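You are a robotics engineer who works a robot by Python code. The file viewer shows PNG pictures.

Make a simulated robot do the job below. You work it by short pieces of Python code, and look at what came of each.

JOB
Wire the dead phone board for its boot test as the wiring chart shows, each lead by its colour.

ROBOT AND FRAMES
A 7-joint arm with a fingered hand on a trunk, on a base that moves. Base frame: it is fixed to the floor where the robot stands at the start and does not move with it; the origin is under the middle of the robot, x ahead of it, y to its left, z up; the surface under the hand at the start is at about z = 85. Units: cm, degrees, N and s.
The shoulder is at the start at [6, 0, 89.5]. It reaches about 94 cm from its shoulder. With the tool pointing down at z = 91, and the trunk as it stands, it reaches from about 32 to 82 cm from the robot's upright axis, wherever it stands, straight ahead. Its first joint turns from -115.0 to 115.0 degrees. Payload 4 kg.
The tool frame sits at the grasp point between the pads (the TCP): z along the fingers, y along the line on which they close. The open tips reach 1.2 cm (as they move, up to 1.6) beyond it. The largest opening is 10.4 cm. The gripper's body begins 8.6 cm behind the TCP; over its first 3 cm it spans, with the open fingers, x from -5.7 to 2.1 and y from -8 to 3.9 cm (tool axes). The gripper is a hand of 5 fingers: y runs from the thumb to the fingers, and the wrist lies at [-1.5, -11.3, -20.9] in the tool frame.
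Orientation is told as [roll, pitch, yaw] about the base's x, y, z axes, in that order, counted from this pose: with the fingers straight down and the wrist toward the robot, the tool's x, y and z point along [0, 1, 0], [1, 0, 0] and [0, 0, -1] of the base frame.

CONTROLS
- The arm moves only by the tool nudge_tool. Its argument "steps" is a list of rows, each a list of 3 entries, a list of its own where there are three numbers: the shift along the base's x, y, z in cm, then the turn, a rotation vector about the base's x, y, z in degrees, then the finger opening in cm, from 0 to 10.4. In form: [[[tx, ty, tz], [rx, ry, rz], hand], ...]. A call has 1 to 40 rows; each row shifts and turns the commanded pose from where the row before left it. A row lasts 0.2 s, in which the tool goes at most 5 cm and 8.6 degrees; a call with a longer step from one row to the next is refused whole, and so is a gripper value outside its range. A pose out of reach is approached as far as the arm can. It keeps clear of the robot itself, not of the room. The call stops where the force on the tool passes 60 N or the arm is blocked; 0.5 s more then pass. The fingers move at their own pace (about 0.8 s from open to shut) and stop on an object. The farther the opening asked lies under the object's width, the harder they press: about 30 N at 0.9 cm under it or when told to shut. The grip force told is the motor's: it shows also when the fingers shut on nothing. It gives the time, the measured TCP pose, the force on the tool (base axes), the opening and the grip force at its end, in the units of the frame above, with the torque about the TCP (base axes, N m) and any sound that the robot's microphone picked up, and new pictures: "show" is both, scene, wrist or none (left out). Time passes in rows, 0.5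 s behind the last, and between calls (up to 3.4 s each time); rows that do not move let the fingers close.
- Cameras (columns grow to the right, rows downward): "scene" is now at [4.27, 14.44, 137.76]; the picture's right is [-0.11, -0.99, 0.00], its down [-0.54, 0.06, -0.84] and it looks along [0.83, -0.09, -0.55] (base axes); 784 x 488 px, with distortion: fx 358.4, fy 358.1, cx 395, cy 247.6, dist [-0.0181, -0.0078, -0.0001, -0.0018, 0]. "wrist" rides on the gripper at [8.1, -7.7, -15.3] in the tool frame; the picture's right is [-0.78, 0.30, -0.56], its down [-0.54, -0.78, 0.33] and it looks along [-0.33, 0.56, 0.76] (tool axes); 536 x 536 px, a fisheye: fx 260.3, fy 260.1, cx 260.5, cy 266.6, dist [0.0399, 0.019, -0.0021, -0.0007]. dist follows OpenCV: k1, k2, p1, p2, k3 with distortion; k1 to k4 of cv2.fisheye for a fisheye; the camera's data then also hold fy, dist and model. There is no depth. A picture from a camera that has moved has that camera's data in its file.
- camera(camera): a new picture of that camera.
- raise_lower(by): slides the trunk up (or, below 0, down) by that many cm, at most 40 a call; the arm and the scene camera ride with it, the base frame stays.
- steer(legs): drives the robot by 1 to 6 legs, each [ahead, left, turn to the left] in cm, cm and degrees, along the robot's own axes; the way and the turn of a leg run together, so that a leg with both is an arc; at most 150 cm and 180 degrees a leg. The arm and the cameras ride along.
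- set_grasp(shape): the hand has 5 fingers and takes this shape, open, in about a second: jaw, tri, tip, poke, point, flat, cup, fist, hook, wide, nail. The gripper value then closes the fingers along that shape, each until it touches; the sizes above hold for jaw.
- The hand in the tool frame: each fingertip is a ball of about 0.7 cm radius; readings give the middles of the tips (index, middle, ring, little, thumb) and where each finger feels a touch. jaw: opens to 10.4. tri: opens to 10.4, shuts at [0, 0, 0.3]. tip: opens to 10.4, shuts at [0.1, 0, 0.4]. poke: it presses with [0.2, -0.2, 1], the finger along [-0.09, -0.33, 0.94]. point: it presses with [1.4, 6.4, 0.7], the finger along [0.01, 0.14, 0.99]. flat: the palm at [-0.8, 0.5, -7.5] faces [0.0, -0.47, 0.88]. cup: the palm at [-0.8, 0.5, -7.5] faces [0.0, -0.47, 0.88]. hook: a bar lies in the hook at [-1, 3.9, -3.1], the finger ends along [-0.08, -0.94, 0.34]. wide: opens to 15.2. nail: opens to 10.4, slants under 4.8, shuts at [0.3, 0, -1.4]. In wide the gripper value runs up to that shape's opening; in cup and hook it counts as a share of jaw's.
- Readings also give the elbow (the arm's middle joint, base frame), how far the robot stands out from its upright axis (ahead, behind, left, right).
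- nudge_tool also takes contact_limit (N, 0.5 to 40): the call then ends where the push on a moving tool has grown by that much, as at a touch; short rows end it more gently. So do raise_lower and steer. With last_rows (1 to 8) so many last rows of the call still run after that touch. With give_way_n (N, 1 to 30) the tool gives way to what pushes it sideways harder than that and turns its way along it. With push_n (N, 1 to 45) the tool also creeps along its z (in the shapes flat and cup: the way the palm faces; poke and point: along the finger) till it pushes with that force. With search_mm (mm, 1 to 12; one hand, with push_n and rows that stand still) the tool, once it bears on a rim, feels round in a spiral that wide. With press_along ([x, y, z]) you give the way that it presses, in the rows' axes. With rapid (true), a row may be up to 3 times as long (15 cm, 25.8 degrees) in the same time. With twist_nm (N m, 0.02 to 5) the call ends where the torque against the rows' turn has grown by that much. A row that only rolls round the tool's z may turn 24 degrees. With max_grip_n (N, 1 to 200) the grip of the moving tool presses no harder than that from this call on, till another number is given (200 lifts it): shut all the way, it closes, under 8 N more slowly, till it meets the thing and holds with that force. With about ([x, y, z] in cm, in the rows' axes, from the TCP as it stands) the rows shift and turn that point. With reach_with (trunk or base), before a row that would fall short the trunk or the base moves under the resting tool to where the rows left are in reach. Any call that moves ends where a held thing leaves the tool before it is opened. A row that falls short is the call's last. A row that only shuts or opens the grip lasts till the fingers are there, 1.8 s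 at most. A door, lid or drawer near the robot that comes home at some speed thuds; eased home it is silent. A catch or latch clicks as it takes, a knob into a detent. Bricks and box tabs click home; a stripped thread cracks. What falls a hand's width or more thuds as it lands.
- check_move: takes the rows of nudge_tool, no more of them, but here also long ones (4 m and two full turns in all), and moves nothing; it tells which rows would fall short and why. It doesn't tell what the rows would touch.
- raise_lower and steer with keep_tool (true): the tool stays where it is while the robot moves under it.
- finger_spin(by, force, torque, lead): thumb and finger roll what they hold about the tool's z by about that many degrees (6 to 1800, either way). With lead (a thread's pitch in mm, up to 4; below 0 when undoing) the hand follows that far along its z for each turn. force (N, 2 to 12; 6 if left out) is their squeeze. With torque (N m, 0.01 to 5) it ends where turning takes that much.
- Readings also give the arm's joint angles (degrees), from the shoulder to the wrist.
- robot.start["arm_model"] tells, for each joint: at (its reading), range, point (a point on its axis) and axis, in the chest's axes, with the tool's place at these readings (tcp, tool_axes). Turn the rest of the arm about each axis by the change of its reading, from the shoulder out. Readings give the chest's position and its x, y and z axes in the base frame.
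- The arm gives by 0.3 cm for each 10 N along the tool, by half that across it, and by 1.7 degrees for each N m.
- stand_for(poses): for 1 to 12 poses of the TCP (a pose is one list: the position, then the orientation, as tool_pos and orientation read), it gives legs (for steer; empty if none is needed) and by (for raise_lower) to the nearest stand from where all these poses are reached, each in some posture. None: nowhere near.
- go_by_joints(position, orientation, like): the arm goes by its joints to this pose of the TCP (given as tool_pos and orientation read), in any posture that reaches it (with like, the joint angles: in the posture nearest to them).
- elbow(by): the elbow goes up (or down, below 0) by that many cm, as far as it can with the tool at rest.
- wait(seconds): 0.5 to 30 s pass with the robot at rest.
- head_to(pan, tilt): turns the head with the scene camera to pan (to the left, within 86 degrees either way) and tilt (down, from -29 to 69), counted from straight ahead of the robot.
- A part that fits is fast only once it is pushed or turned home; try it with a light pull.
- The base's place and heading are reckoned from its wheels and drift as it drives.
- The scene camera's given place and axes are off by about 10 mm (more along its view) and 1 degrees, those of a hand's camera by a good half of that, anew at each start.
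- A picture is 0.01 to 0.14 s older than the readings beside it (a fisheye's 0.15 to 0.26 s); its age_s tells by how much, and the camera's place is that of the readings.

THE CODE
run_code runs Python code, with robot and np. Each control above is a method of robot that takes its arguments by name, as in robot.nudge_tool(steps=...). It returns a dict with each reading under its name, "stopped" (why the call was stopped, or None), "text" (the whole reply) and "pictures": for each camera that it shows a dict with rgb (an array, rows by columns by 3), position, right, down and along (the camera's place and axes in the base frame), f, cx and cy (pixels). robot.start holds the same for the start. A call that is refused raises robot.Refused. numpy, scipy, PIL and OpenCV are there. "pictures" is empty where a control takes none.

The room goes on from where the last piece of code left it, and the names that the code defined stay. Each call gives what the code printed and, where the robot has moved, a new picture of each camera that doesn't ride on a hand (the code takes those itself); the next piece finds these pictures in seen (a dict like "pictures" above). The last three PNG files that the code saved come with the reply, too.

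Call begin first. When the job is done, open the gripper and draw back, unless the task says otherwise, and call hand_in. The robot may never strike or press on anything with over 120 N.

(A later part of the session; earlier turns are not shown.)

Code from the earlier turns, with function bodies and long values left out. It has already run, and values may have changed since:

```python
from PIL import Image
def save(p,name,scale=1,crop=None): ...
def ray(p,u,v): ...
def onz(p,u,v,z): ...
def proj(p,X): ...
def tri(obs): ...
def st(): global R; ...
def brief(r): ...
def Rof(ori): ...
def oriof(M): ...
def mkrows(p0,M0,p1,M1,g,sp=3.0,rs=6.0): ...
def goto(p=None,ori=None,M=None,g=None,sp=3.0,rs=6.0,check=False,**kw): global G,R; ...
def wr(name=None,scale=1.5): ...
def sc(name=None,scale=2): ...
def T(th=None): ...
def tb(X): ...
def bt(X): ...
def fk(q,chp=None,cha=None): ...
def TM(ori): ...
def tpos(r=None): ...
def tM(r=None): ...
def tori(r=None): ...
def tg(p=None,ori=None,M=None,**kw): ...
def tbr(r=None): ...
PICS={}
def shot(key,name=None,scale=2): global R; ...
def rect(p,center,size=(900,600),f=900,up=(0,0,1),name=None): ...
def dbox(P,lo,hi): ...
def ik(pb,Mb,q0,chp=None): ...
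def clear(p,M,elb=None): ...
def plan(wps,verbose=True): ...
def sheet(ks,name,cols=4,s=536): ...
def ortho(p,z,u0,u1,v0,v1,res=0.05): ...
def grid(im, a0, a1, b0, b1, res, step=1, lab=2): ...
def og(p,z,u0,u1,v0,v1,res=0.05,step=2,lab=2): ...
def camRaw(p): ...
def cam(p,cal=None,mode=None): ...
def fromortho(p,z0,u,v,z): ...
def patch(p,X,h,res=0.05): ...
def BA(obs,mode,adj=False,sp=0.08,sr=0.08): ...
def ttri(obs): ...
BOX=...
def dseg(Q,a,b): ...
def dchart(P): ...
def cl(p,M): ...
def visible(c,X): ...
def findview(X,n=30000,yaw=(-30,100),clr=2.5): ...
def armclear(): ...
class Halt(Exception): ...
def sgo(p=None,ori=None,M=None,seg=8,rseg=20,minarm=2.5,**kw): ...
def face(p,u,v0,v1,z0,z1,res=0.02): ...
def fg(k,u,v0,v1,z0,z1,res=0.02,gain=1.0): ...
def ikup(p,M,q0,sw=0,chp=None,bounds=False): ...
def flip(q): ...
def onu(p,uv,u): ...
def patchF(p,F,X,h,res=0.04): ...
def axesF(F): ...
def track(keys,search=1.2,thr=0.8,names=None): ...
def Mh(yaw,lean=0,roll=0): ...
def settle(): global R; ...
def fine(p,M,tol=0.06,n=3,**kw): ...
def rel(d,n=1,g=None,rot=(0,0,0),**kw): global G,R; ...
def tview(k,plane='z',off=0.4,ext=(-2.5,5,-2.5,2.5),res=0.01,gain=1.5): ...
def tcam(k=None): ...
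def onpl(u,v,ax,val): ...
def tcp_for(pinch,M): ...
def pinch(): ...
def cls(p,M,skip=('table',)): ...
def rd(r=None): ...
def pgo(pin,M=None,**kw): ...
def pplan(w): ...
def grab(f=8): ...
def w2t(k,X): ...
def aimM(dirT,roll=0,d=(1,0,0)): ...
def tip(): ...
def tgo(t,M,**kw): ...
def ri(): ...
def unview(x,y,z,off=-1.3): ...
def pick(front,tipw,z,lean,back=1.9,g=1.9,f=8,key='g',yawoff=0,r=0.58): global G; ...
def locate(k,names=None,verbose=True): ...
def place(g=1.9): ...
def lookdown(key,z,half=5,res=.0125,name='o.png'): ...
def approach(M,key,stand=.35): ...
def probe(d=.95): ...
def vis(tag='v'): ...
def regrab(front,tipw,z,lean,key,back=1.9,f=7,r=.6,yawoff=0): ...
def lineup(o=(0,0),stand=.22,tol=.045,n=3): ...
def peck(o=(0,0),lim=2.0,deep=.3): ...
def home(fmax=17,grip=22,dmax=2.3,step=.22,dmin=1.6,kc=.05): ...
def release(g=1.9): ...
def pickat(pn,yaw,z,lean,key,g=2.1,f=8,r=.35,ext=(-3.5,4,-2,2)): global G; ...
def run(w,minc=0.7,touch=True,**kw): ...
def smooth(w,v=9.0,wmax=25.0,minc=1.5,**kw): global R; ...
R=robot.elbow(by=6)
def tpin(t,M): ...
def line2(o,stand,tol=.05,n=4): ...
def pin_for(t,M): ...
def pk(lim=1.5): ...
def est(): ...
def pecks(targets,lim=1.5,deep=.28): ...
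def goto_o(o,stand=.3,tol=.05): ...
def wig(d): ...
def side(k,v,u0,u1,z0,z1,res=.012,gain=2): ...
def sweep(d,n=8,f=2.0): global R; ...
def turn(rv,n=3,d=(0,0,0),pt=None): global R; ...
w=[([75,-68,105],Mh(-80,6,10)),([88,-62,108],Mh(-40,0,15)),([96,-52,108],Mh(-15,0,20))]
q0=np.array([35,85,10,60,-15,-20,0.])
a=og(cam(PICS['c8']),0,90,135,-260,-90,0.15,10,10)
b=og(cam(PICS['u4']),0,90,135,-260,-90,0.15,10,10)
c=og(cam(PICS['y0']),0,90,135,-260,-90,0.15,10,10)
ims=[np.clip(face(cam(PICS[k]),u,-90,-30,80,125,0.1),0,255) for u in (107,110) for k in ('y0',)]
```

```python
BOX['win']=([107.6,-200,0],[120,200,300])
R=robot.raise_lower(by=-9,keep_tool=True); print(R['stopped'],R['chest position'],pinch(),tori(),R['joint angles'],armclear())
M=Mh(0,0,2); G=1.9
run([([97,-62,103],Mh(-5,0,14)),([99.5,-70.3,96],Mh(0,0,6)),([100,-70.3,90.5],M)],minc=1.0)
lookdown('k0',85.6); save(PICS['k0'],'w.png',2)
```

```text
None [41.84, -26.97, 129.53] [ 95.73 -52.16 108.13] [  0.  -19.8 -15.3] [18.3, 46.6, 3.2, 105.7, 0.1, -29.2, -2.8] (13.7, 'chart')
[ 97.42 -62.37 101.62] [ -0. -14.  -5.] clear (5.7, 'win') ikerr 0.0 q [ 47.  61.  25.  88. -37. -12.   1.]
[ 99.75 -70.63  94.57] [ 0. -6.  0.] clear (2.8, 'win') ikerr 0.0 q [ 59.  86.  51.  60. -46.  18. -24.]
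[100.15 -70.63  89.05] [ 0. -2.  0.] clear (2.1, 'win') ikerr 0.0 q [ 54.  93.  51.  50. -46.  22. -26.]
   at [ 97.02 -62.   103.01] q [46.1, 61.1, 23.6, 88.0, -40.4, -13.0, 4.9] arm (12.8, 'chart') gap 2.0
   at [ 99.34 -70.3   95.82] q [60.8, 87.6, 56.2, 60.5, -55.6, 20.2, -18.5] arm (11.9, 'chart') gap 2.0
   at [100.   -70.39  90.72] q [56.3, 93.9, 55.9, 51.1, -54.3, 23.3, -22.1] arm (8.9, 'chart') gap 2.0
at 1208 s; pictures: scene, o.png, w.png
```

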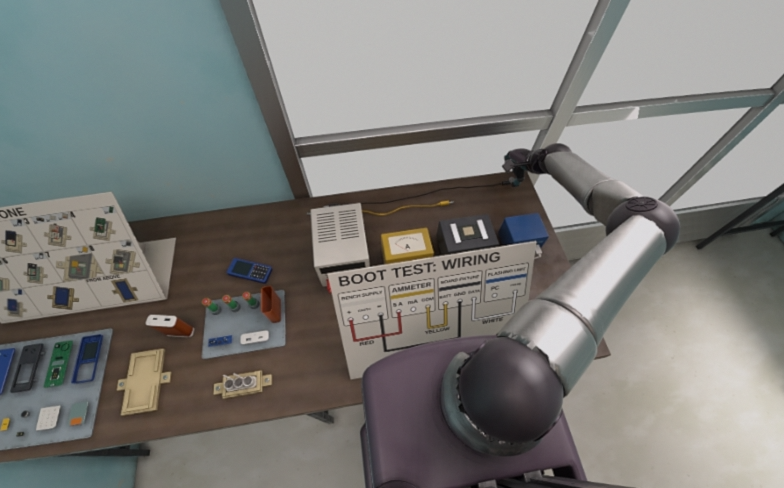

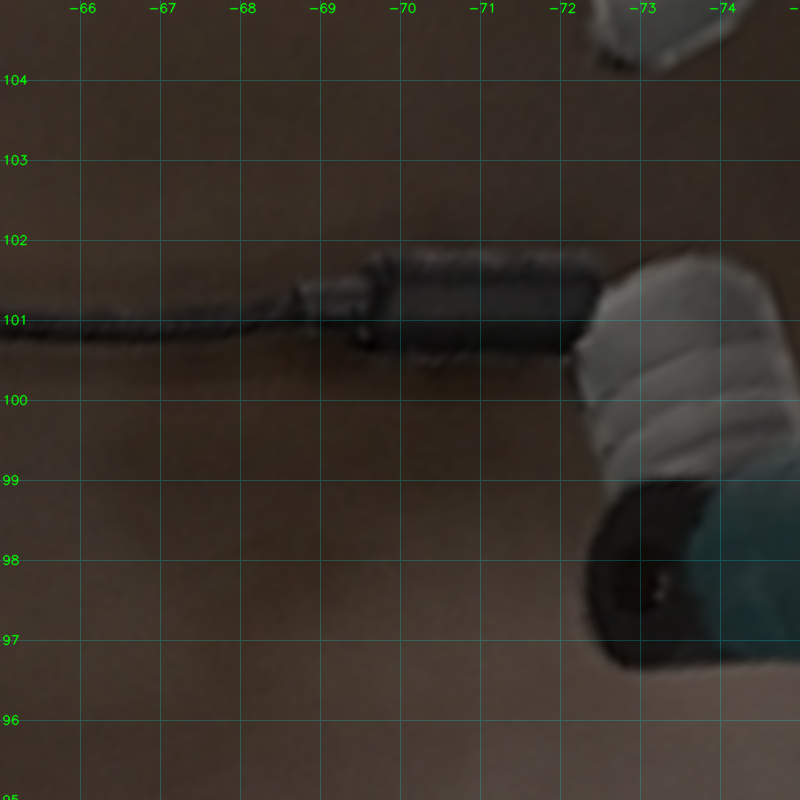

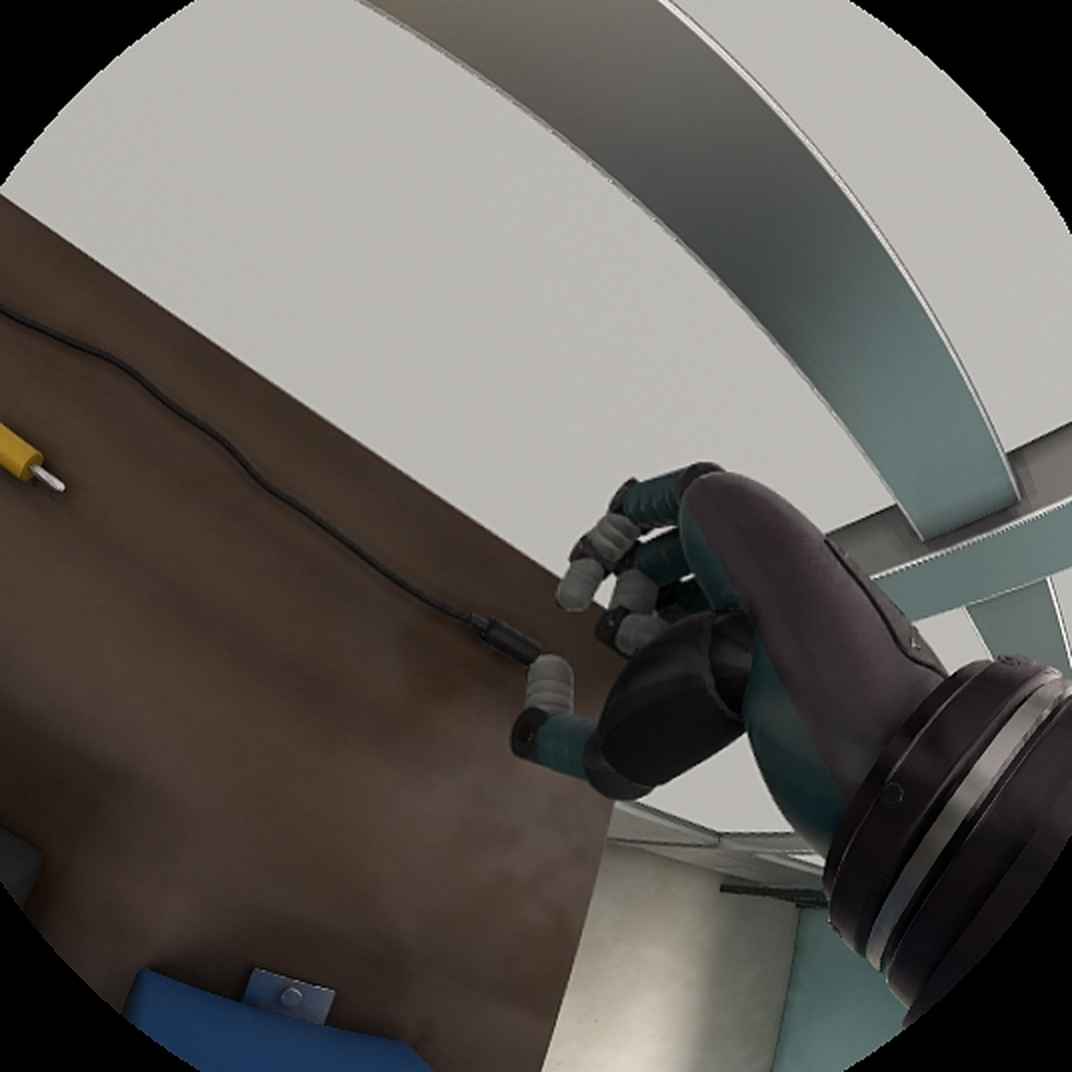

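```python
M=Mh(0,0,1); G=2.0; pn=np.array([101.17,-70.6])
pplan([([*pn,88],M),([*pn,85.75],M)])
tg(tcp_for([*pn,88.0],M),M=M,sp=.5,contact_limit=2); settle(); rd()
e=np.r_[pn-pinch()[:2],0]; rel(e*.7+[0,0,-1.3],5,contact_limit=2); settle(); rd()
assert not R['stopped'] and abs(tb(R['mean force'])[0])<1.5
e=np.r_[pn-pinch()[:2],0]; rel(e*.6,1)
grab(7); rel([-.5,0,1.8],4); shot('k1'); rd(); print(R['joint angles'],armclear())
Image.fromarray(tview('k1',off=-1.3,ext=(-3.5,4,-2,2),gain=2)).save('t.png')
```

```text
[101.3  -70.93  86.55] [ 0. -1.  0.] clear (0.9, 'win') ikerr 0.0 q [ 53.  99.  58.  43. -54.  26. -26.]
[101.3  -70.93  84.3 ] [ 0. -1.  0.] clear (-0.4, 'table') ikerr 0.0 q [ 51. 102.  59.  39. -53.  26. -29.]
  pinch [101.35 -70.61  87.83] F [-0.19  0.15 -0.08] gap 2.0 grip 0.1 tips [0.28, 1.73, -1.33] [0.3, -1.84, -1.55] touch None | None 
  pinch [101.07 -70.59  86.48] F [ 0.    0.27 -0.31] gap 2.0 grip 0.0 tips [0.28, 1.73, -1.33] [0.3, -1.84, -1.55] touch None | None 
  pinch [101.16 -70.59  85.74] F [-1.15  1.79  2.2 ] gap 1.97 grip 0.1 tips [0.28, 1.73, -1.33] [0.19, -1.79, -1.54] touch [[0.61, 1.29, -0.69], None, None, None, [0.22, -1.73, -0.73]] | stopped in row 11: the force on the tool changed by as much as was asked; the commanded pose now lies on the row's line, as far along as the tool got 
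  pinch [101.28 -70.62  85.67] F [ 0.8  -0.38  3.54] gap 0.93 grip 5.1 tips [0.38, 1.03, -1.47] [0.35, -1.29, -1.59] touch [[0.53, 0.88, -1.08], None, None, None, [0.33, -0.71, -1.39]] | None 
  pinch [101.24 -70.56  85.79] F [1.   0.53 5.  ] gap 0.75 grip 6.6 tips [0.43, 1.06, -1.45] [0.12, -1.31, -1.56] touch [[0.5, 0.79, -1.05], None, None, None, [0.33, -0.67, -1.57]] | None 
  pinch [100.67 -70.8   87.31] F [ 0.26 -0.02  0.24] gap 0.68 grip 7.1 tips [0.42, 0.87, -1.3] [0.12, -1.31, -1.56] touch [[0.35, 0.46, -1.33], None, None, None, [0.25, -0.69, -1.39]] | None 
[53.0, 98.8, 57.0, 43.1, -52.2, 25.0, -27.2] (6.6, 'chart')
at 1221 s; pictures: scene, t.png
```

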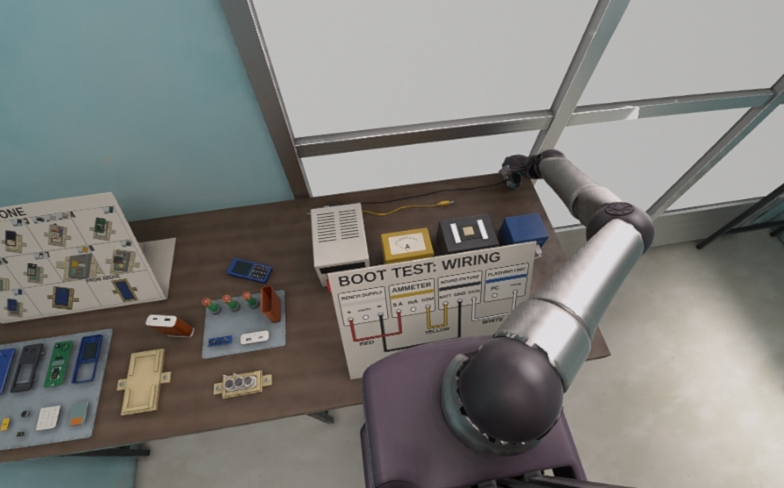

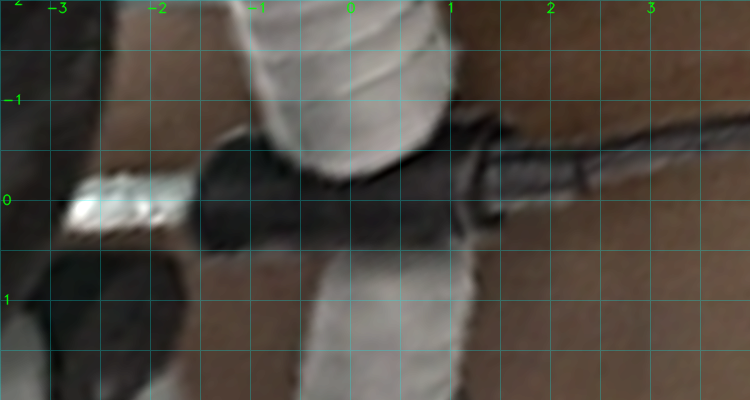

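```python
w=[([100,-71.5,92],Mh(0,0,6)),([99,-74,101],Mh(-3,0,15))]
run(w,minc=1.0,touch=False,sp=1.2)
R=robot.elbow(by=6); print(R['joint angles'],pinch(),armclear(),R['finger_gap'])
w=[([98.5,-79,111],Mh(-6,0,24)),([97.5,-85,119],Mh(-10,0,28))]
run(w,minc=1.0,touch=False,sp=1.2); rd()
```

```text
[100.25 -71.83  90.57] [ 0. -6.  0.] clear (1.8, 'win') ikerr 0.0 q [ 59.  93.  57.  53. -53.  20. -25.]
[ 99.45 -74.35  99.63] [  0. -15.  -3.] clear (2.7, 'win') ikerr 0.0 q [ 67.  85.  59.  65. -52.  13. -22.]
   at [ 99.95 -71.28  91.95] q [58.6, 93.1, 56.5, 53.2, -51.7, 20.8, -25.3] arm (9.6, 'chart') gap 0.65
   at [ 99.2  -74.18 100.98] q [66.9, 84.9, 58.6, 64.4, -49.9, 13.5, -24.0] arm (14.4, 'chart') gap 0.65
[59.4, 76.2, 39.0, 64.5, 26.2, 10.4, -82.7] [ 99.26 -74.19 100.98] (15.2, 'chart') 0.67
[ 99.14 -79.4  109.72] [ -0. -24.  -6.] clear (3.9, 'win') ikerr 0.0 q [ 68.  71.  47.  66.  27.  12. -85.]
[ 98.2  -85.46 117.77] [  0. -28. -10.] clear (5.2, 'win') ikerr 0.0 q [ 69.  65.  45.  60.  29.  18. -80.]
   at [ 98.19 -78.81 111.06] q [68.2, 70.4, 47.4, 67.4, 26.1, 11.3, -83.6] arm (20.7, 'chart') gap 0.67
   at [ 97.69 -85.06 118.86] q [69.2, 66.0, 45.9, 59.8, 26.9, 17.7, -78.3] arm (25.9, 'chart') gap 0.67
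  pinch [ 97.69 -85.06 118.86] F [-0.38  0.11 -0.7 ] gap 0.67 grip 6.7 tips [0.34, 0.88, -1.34] [0.34, -1.31, -1.48] touch [[0.39, 0.49, -1.25], None, None, None, [0.35, -0.68, -1.35]] | None
at 1232 s; pictures: scene
```

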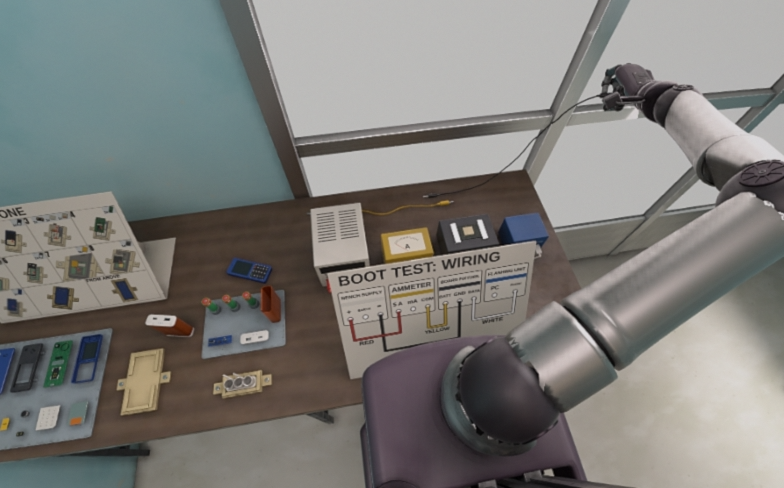

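```python
w=[([94.5,-92,126],Mh(-14,0,32))]
run(w,minc=1.0,touch=False,sp=1.2); rd()
p=robot.camera(camera='scene')['pictures']['scene']
Image.fromarray(og(p,85.4,82,107,-80,-30,0.05,2,2)).save('o.png')
```

```text
[ 95.25 -92.53 124.82] [ -0. -32. -14.] clear (7.1, 'win') ikerr 0.0 q [ 72.  63.  44.  52.  27.  25. -75.]
   at [ 94.35 -92.06 126.2 ] q [71.9, 62.9, 43.5, 51.9, 29.4, 24.7, -75.8] arm (27.1, 'chart') gap 0.67
  pinch [ 94.35 -92.06 126.2 ] F [-0.47 -0.18 -0.5 ] gap 0.67 grip 7.3 tips [0.34, 0.88, -1.34] [0.34, -1.31, -1.48] touch [[0.36, 0.5, -1.32], None, None, None, [0.32, -0.7, -1.34]] | None
at 1236 s; pictures: scene, o.png
```

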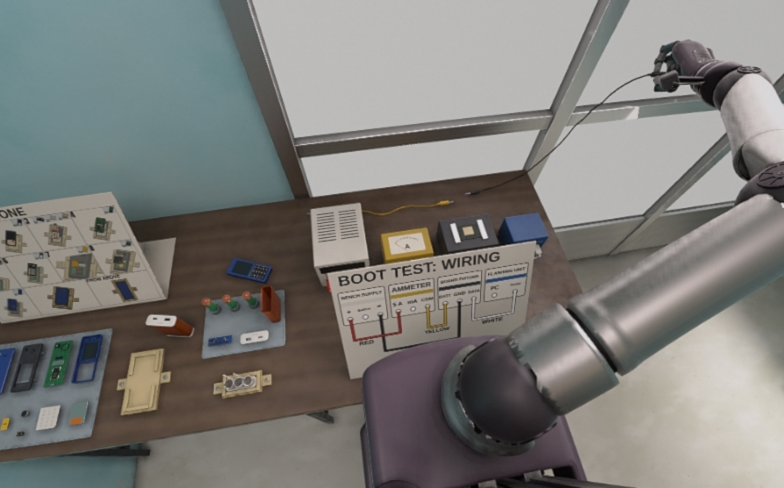

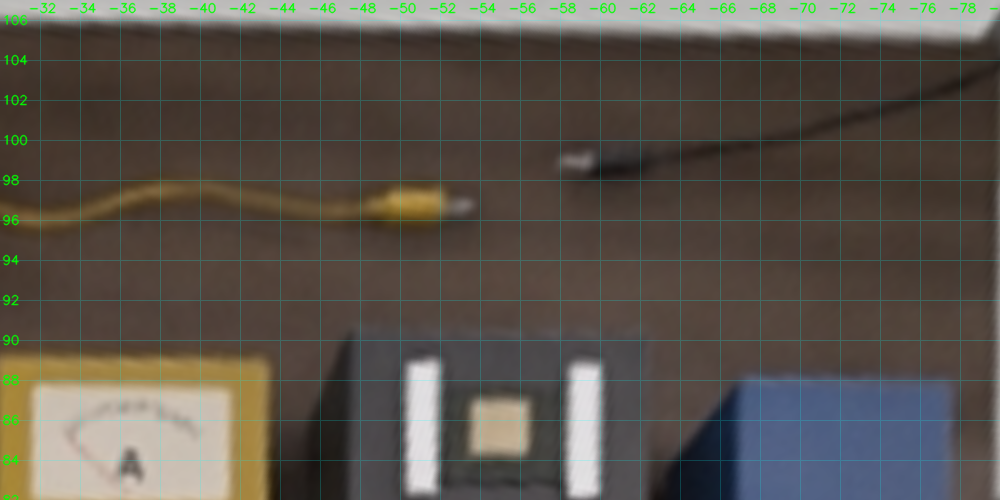

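```python
run([([91,-80,124],Mh(-14,0,30))],minc=1.0,touch=False,sp=1.5)
R=robot.raise_lower(by=8.6,keep_tool=True); print(R['stopped'],R['chest position'],pinch(),tori(),R['joint angles'],armclear(),R['finger_gap'])
w=[([82,-71,118],Mh(-12,0,25)),([72,-69,108],Mh(-8,0,15)),([64,-71,97],Mh(0,0,5)),([62,-72,88],Mh(5,0,0))]
pplan(w)
for p_,M_ in w:
    for qs in ([30,60,0,110,-30,-20,0],[30,60,0,110,60,30,-90]):
        q,e=ikup(tcp_for(p_,M_),M_,np.array(qs,float)); print('   up',q.round(0),round(e,2))
```

```text
[ 91.71 -80.52 122.79] [  0. -30. -14.] clear (10.4, 'win') ikerr 0.0 q [ 85.  55.  59.  85.  31.   4. -83.]
   at [ 91.19 -79.92 123.98] q [84.6, 55.9, 58.6, 84.8, 31.2, 4.2, -83.0] arm (26.5, 'chart') gap 0.69
None [41.82, -27.11, 137.27] [ 91.16 -80.02 123.95] [ -0.2 -30.  -13.7] [86.6, 70.6, 63.6, 85.5, 20.5, -2.5, -86.3] (26.8, 'chart') 0.69
[ 82.62 -71.47 116.73] [  0. -25. -12.] clear (14.8, 'win') ikerr 0.0 q [100.  74.  66. 109.  15. -14. -89.]
[ 72.42 -69.39 106.63] [  0. -15.  -8.] clear (8.3, 'chart') ikerr 0.0 q [107.  77.  55. 115.   9.  -9. -94.]
[ 64.23 -71.33  95.56] [ 0. -5.  0.] clear (7.6, 'chart') ikerr 0.0 q [ 107.   83.   42.  104.    2.    3. -101.]
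[ 62.13 -72.32  86.55] [0. 0. 5.] clear (1.9, 'table') ikerr 0.0 q [ 102.   92.   36.   91.   -1.    8. -104.]
   up [ 50.  44.  -0. 109. -54. -44.  24.] 0.0
   up [  50.   44.   -0.  109.  126.   44. -156.] 0.0
   up [ 60.  53.  -0. 115. -61. -46.  13.] 0.0
   up [  60.   53.   -0.  115.  119.   45. -167.] 0.0
   up [ 69.  68.  -0. 104. -79. -40.  11.] 0.0
   up [  69.   68.   -0.  104.  101.   40. -169.] 0.0
   up [ 71.  82.  -0.  91. -86. -36.  12.] 0.0
   up [  71.   82.   -0.   91.   94.   36. -168.] 0.0
at 1240 s; pictures: scene
```

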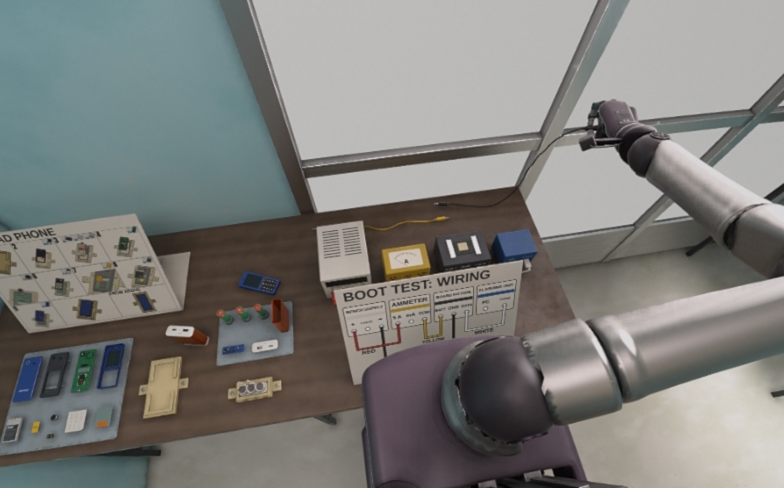

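```python
run(w[:1],minc=1.0,touch=False,sp=1.5)
for i in range(4):
    if abs(R['joint angles'][2])<8: break
    R=robot.elbow(by=8); print(R['joint angles'],pinch(),tb(R['elbow']),R['finger_gap'],R['stopped'])
pplan(w[1:])
```

```text
[ 82.62 -71.47 116.73] [  0. -25. -12.] clear (14.8, 'win') ikerr 0.0 q [100.  74.  66. 109.  15. -14. -89.]
   at [ 82.18 -71.   118.1 ] q [100.1, 75.8, 67.4, 109.3, 20.0, -14.8, -95.7] arm (20.0, 'chart') gap 0.69
[91.5, 62.0, 52.9, 109.2, -29.2, -16.3, -33.3] [ 82.21 -71.02 117.9 ] [ 37.41 -68.33 153.93] 0.69 None
[64.6, 46.3, 17.4, 109.3, -53.0, -35.4, 13.6] [ 82.24 -70.84 117.95] [ 49.18 -60.78 161.74] 0.69 None
[55.9, 44.8, 6.9, 109.3, -53.5, -40.4, 20.0] [ 82.32 -70.85 117.95] [ 52.2  -58.27 162.16] 0.69 None
[ 72.42 -69.39 106.63] [  0. -15.  -8.] clear (8.3, 'chart') ikerr 0.0 q [ 60.  53.   1. 115. -61. -45.  13.]
[ 64.23 -71.33  95.56] [ 0. -5.  0.] clear (7.6, 'chart') ikerr 0.0 q [ 64.  69.  -6. 104. -76. -45.  13.]
[ 62.13 -72.32  86.55] [0. 0. 5.] clear (1.9, 'table') ikerr 0.0 q [ 63.  82.  -8.  91. -80. -43.  13.]
at 1251 s; pictures: scene
```

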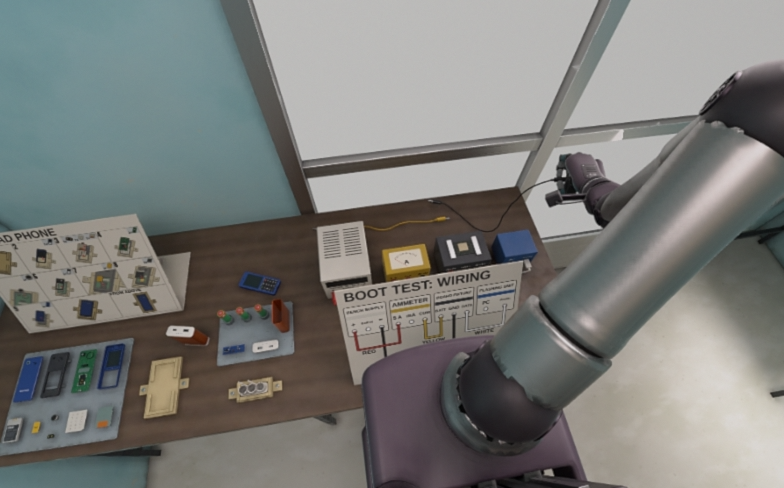

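```python
def sv(name='o.png',ext=(82,107,-80,-30),z=85.4):
    p=robot.camera(camera='scene')['pictures']['scene']; Image.fromarray(np.clip(og(p,z,*ext,0.05,2,2)*1.5,0,255).astype(np.uint8)).save(name)
sv()
shot('k2'); save(PICS['k2'],'w.png',2)
```

```text
at 1251 s; pictures: scene, o.png, w.png
```

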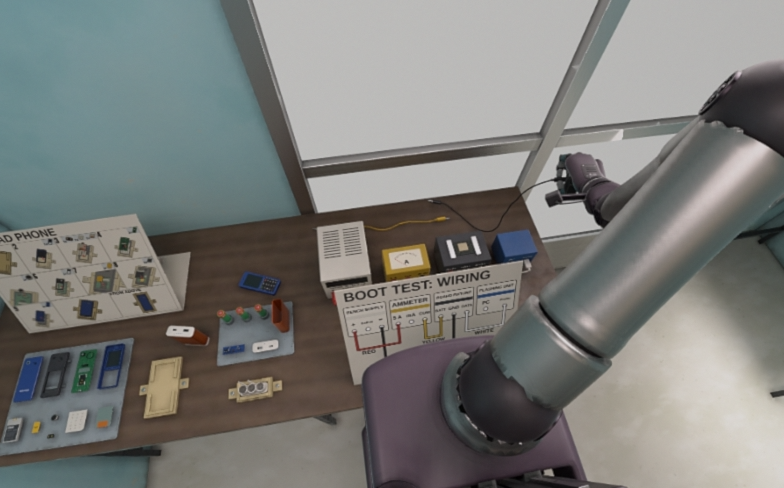

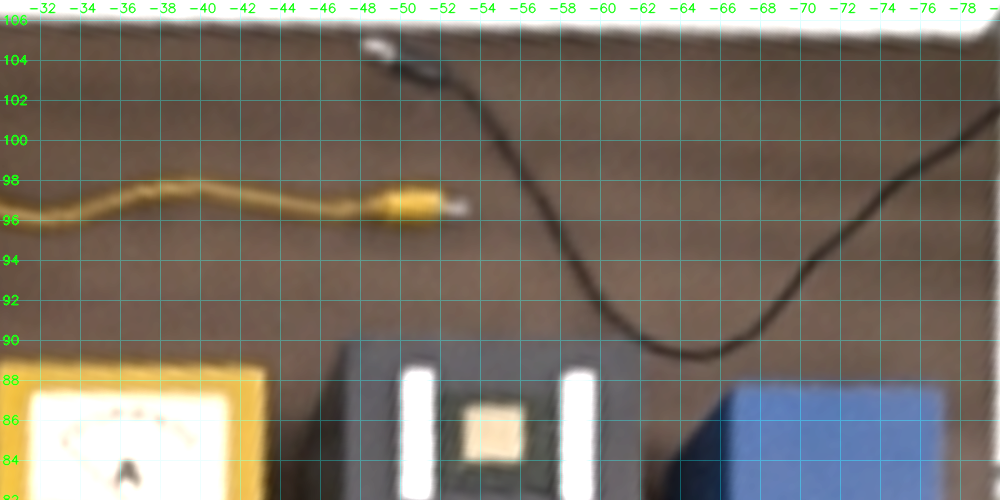

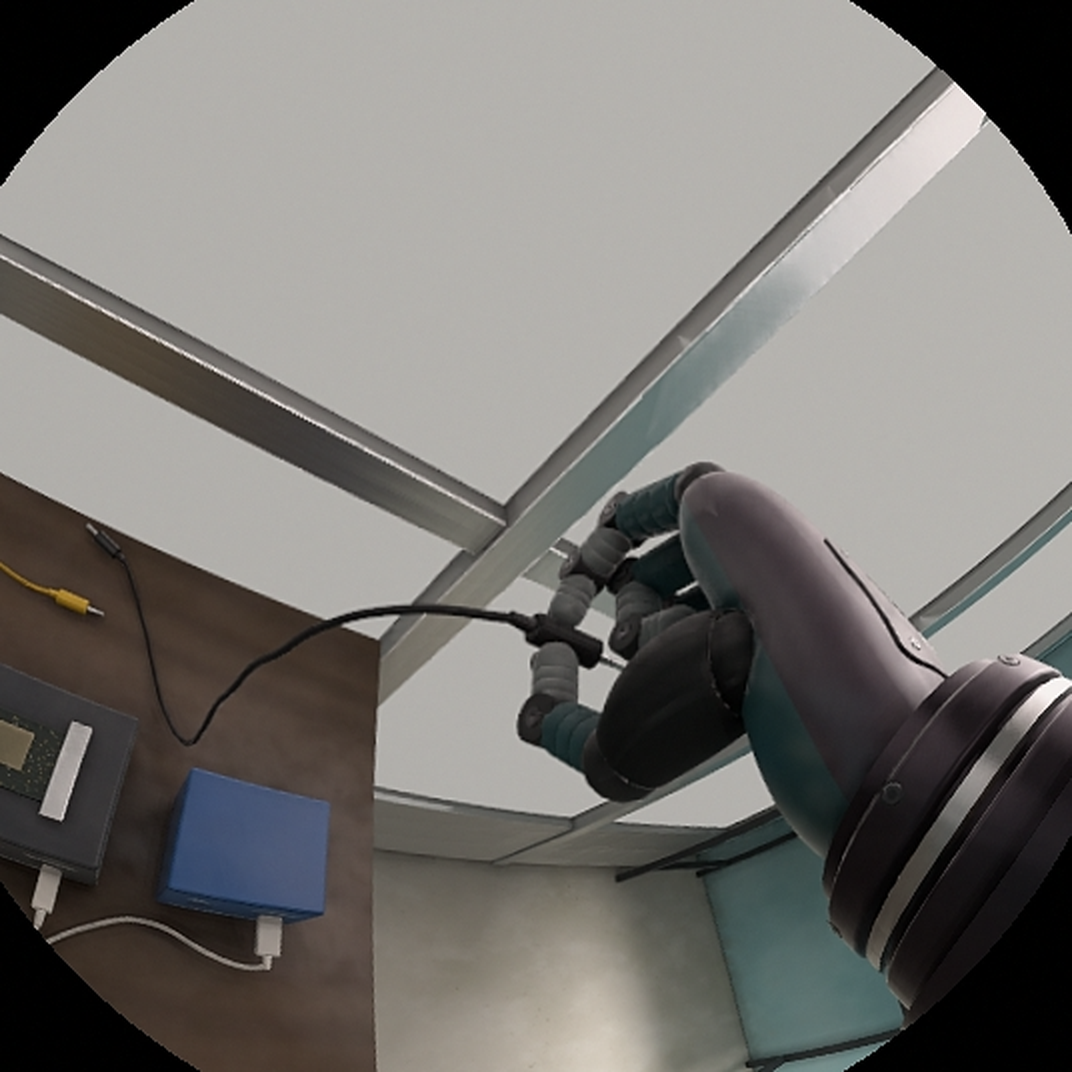

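```python
w=[([80,-80,121],Mh(-14,0,25)),([77,-89,121],Mh(-18,0,25))]
run(w,minc=1.0,touch=False,sp=1.5); sv()
```

```text
[ 80.6  -80.49 119.73] [ -0. -25. -14.] clear (16.5, 'chart') ikerr 0.0 q [ 62.  45.   5.  98. -72. -39.  38.]
[ 77.57 -89.53 119.73] [  0. -25. -18.] clear (21.1, 'chart') ikerr 0.0 q [ 66.  51.   1.  85. -82. -42.  50.]
   at [ 79.76 -79.89 121.15] q [63.0, 45.3, 5.0, 98.3, -73.0, -39.6, 38.7] arm (27.0, 'chart') gap 0.6
   at [ 77.   -89.15 120.58] q [66.6, 51.7, 0.8, 85.0, -81.6, -41.8, 50.0] arm (31.5, 'chart') gap 0.61
at 1255 s; pictures: scene, o.png
```

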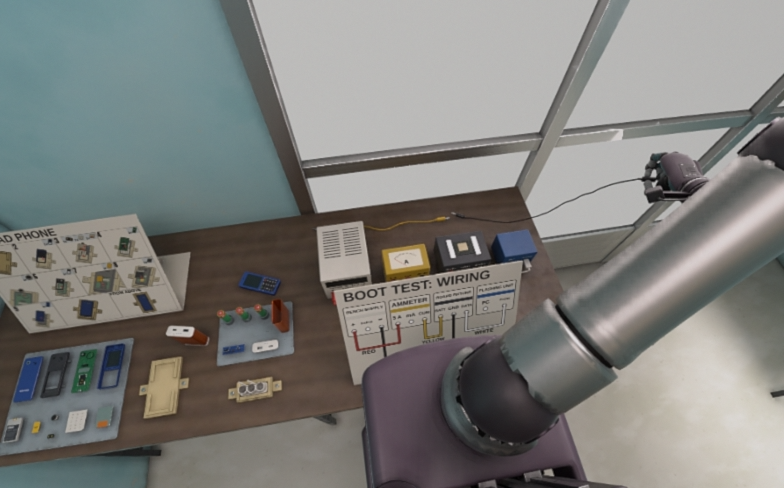

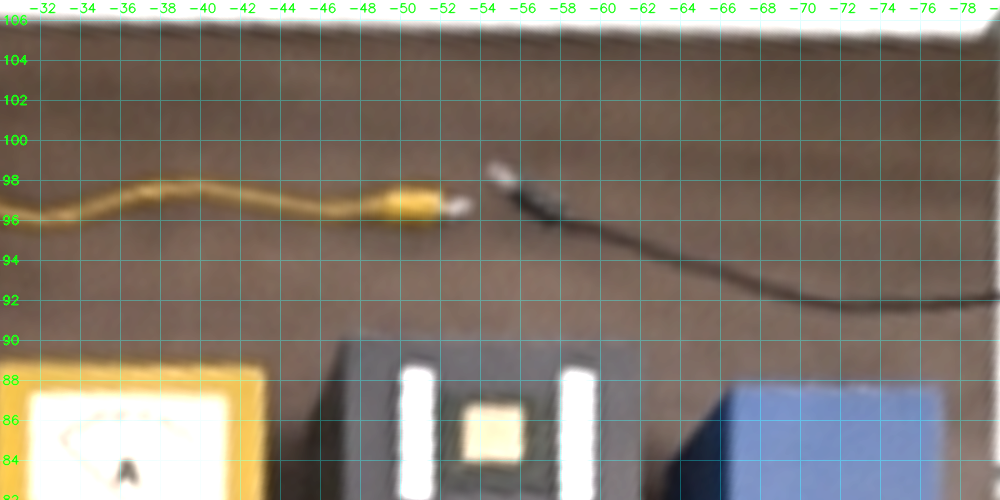

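```python
w=[([76,-94,121],Mh(-20,0,25)),([64,-85,116],Mh(-20,0,20)),([57,-76,108],Mh(-15,0,12)),([54,-73,98],Mh(-8,0,5))]
run(w,minc=1.0,touch=False,sp=1.2); sv(ext=(70,107,-80,-30)); shot('k3'); save(PICS['k3'],'w.png',2)
```

```text
[ 76.55 -94.55 119.73] [  0. -25. -20.] clear (25.8, 'chart') ikerr 0.0 q [ 68.  55.  -1.  76. -86. -43.  57.]
[ 64.44 -85.51 114.67] [ -0. -20. -20.] clear (21.7, 'chart') ikerr 0.0 q [ 75.  48.  -3. 102. -80. -48.  37.]
[ 57.3  -76.42 106.6 ] [  0. -12. -15.] clear (18.2, 'chart') ikerr 0.0 q [ 78.  53.  -7. 114. -79. -50.  19.]
[ 54.18 -73.36  96.56] [ 0. -5. -8.] clear (11.8, 'table') ikerr 0.0 q [ 77.  67.  -8. 109. -79. -48.   9.]
   at [ 76.22 -94.03 121.27] q [67.5, 55.4, -1.7, 75.9, -86.1, -43.1, 57.8] arm (33.6, 'chart') gap 0.64
   at [ 64.04 -84.99 115.98] q [75.3, 48.8, -3.5, 100.9, -80.8, -48.7, 36.9] arm (31.5, 'chart') gap 0.64
   at [ 56.82 -75.94 108.05] q [78.4, 52.6, -6.3, 113.9, -79.3, -49.7, 19.0] arm (28.3, 'chart') gap 0.64
   at [ 53.99 -72.94  98.03] q [78.0, 67.2, -7.9, 107.9, -80.7, -47.7, 9.7] arm (25.1, 'chart') gap 0.61
at 1268 s; pictures: scene, o.png, w.png
```

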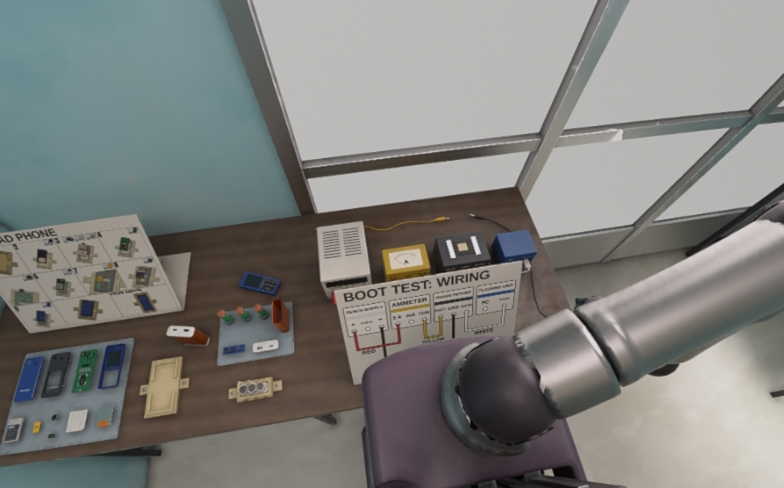

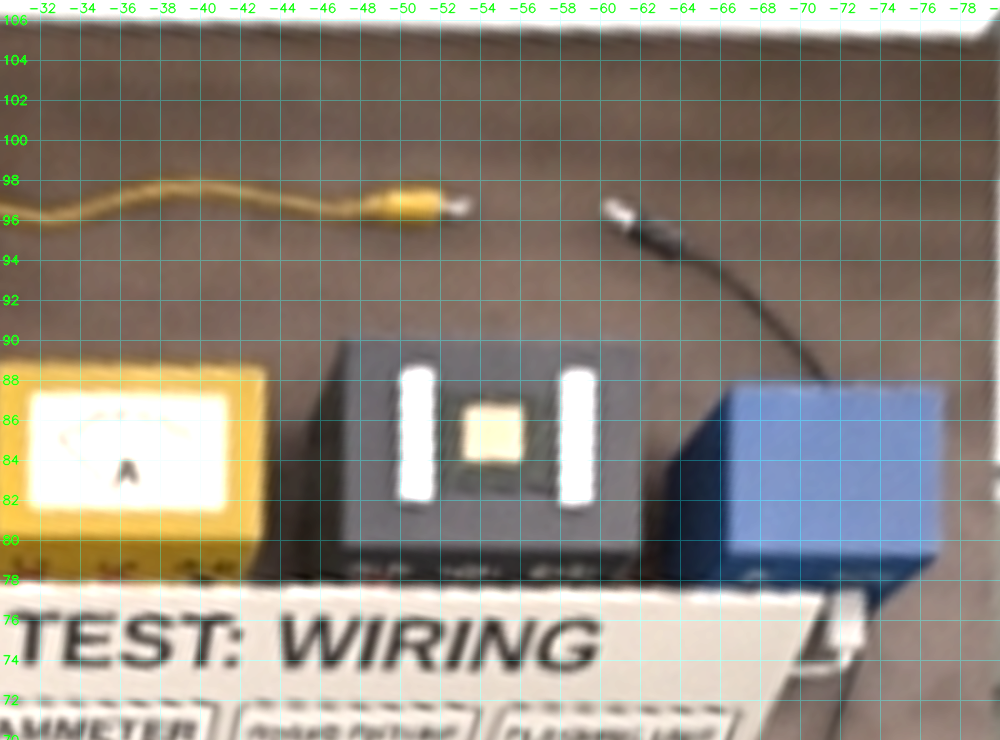

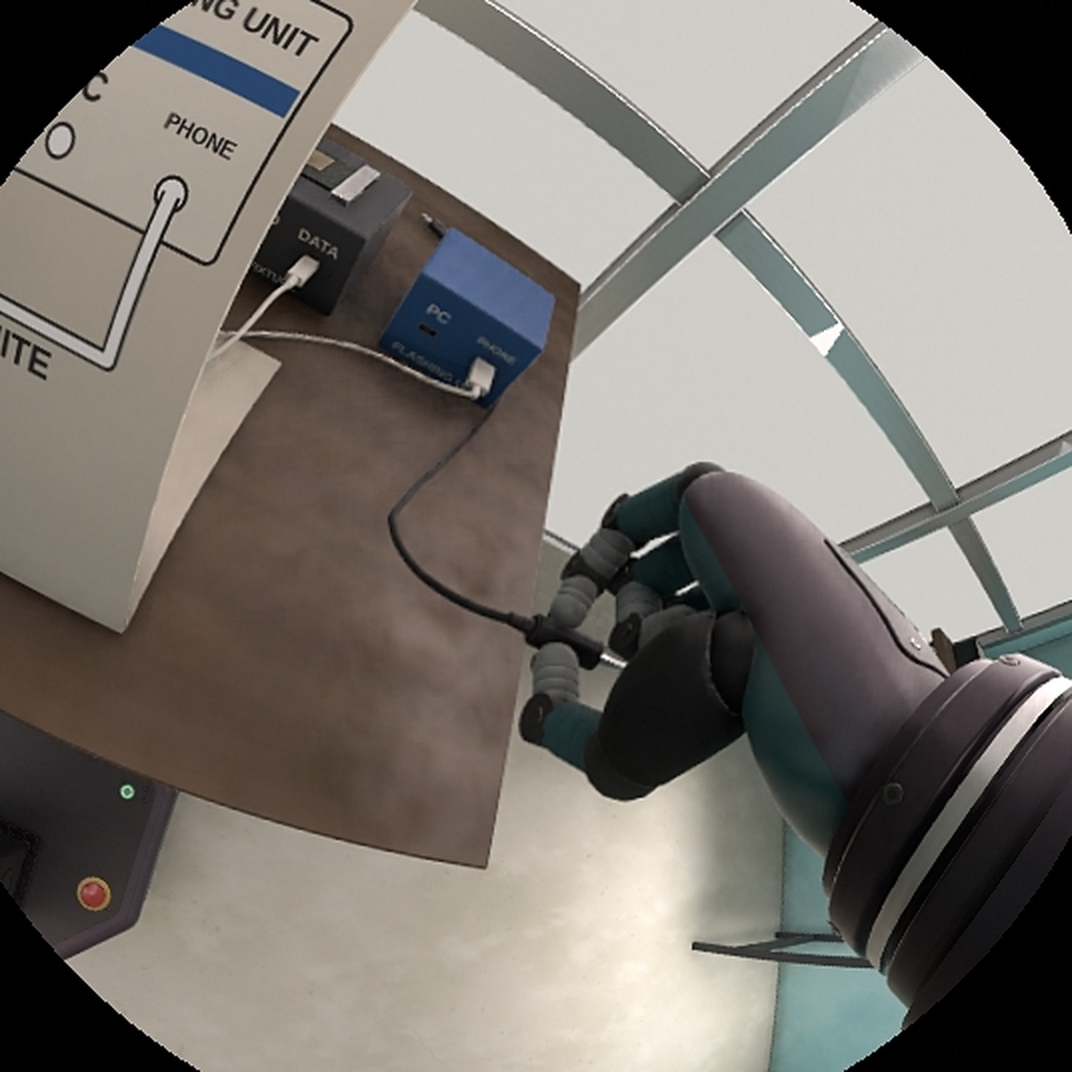

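```python
M=Mh(12,0,0)
run([([55,-73,92],Mh(5,0,2)),([56.5,-73,87.3],M)],minc=1.0,sp=1.0)
place(g=2.0); rel([0,0,0],5); shot('k4'); rel([0,0,3.5],5); settle()
shot('k5'); save(PICS['k5'],'w.png',2)
Image.fromarray(np.hstack([np.clip(og(cam(PICS[k]),85.6,50,66,-79,-63,0.02,1,1)*1.5,0,255).astype(np.uint8) for k in ('k4','k5')])).save('o.png')
```

```text
[ 55.18 -73.32  90.55] [ 0. -2.  5.] clear (5.9, 'table') ikerr 0.0 q [ 74.  77.  -9.  97. -89. -47.  10.]
[ 56.67 -73.3   85.85] [ 0.  0. 12.] clear (1.2, 'table') ikerr 0.0 q [ 70.  84.  -9.  88. -92. -46.  12.]
   at [ 55.05 -73.07  92.11] q [74.5, 76.3, -8.7, 96.9, -89.4, -47.0, 10.6] arm (22.7, 'chart') gap 0.62
   at [ 56.3  -72.96  86.97] q [70.8, 84.1, -9.3, 88.1, -92.8, -46.2, 12.1] arm (20.0, 'table') gap 0.62
  pinch [ 56.3  -72.84  85.91] F [0.5  0.27 1.4 ] gap 0.66 grip 6.9 tips [0.34, 0.88, -1.34] [0.24, -1.23, -1.47] touch [[0.2, 0.41, -1.09], None, None, None, [0.27, -0.74, -1.52]] | stopped in row 11: the force on the tool changed by as much as was asked; the commanded pose now lies on the row's line, as far along as the tool got 
  pinch [ 56.26 -72.81  85.89] F [ 0.08 -0.14  0.43] gap 2.01 grip 0.1 tips [0.38, 1.79, -1.34] [0.25, -1.82, -1.43] touch None | None
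at 1284 s; pictures: scene, w.png, o.png
```

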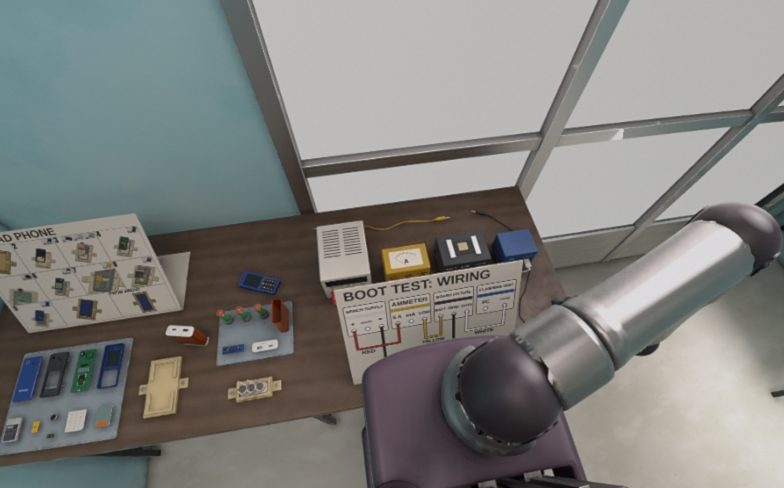

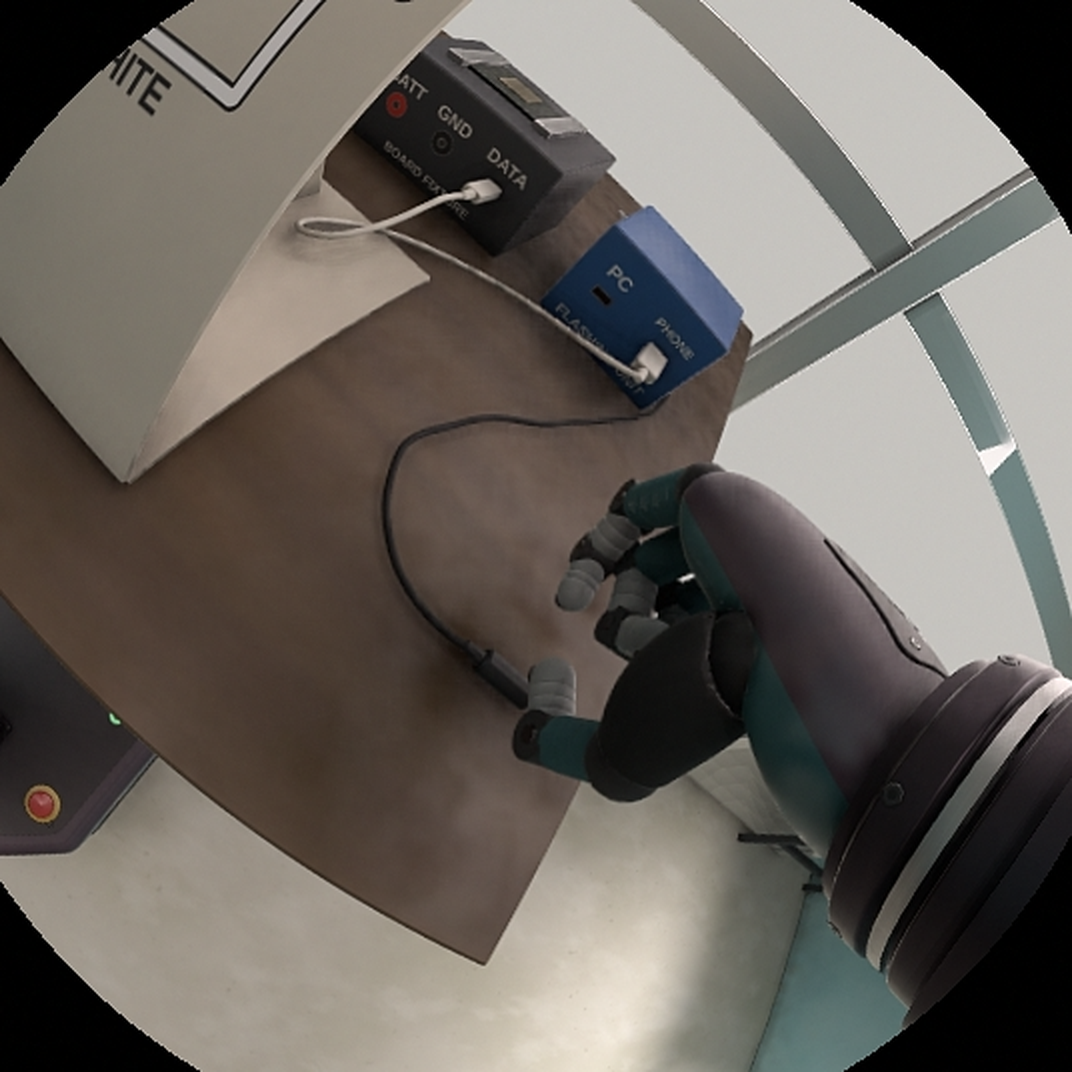

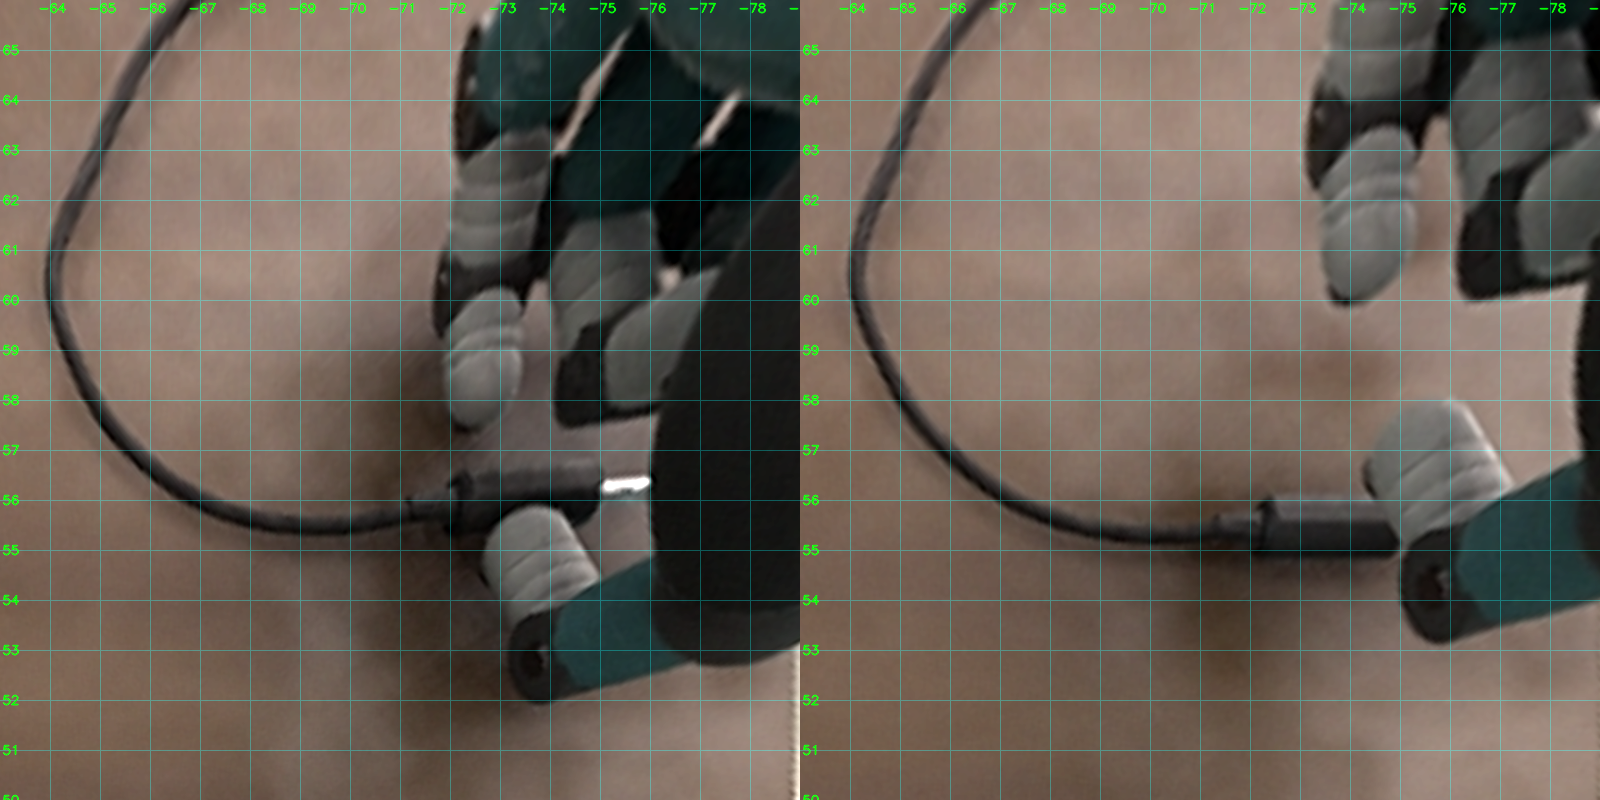

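```python
w=[([56,-76,95],Mh(0,0,4)),([56,-78,98],Mh(-60,3,10)),([56,-77,97],Mh(-120,6,5)),([55.5,-73,93],Mh(-180,6,0)),([55.5,-73,89.3],Mh(-180,6,0))]
run(w,minc=1.5,touch=False,sp=2)
lookdown('k6',85.6); Image.fromarray(np.clip(np.array(Image.open('o.png'))*1.5,0,255).astype(np.uint8)).save('o.png')
```

```text
[ 56.2  -76.33  93.56] [ 0. -4.  0.] clear (6.1, 'table') ikerr 0.0 q [ 74.  73. -10.  97. -89. -49.  17.]
[ 55.82 -78.5   96.61] [ -3. -10. -60.] clear (5.5, 'chart') ikerr 0.0 q [ 66.  68.  -4. 117.  -8. -52.   0.]
[ 55.47 -76.95  95.61] [  -6.   -5. -120.] clear (4.8, 'chart') ikerr 0.0 q [ 53.  68.   5. 104.  83. -46. -20.]
[ 55.4  -72.52  91.59] [ -6.   0. 180.] clear (5.4, 'chart') ikerr 0.0 q [ 64.  78.  18.  85. 127. -62. -14.]
[ 55.4  -72.52  87.89] [ -6.   0. 180.] clear (3.2, 'table') ikerr 0.0 q [ 63.  83.  17.  81. 126. -60. -14.]
   at [ 55.64 -76.19  94.84] q [73.6, 73.0, -10.3, 96.2, -88.5, -49.2, 16.8] arm (24.9, 'chart') gap 2.0
   at [ 55.81 -77.89  97.99] q [68.2, 68.1, -2.4, 116.8, -8.2, -52.2, -2.1] arm (16.4, 'chart') gap 2.0
   at [ 56.11 -76.99  97.16] q [52.6, 68.0, 4.0, 104.4, 83.5, -44.4, -20.7] arm (7.1, 'chart') gap 2.0
   at [ 55.51 -73.06  93.03] q [63.3, 77.7, 16.5, 85.0, 128.1, -60.9, -14.9] arm (10.7, 'chart') gap 2.0
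   at [ 55.55 -73.1   89.26] q [63.0, 83.5, 16.0, 80.3, 127.5, -59.9, -15.0] arm (10.4, 'chart') gap 2.0
  loc k6 1 adj [0.03 0.03 0.06] [ 0.05 -0.02 -0.02] res 0.03
at 1301 s; pictures: scene, o.png
```

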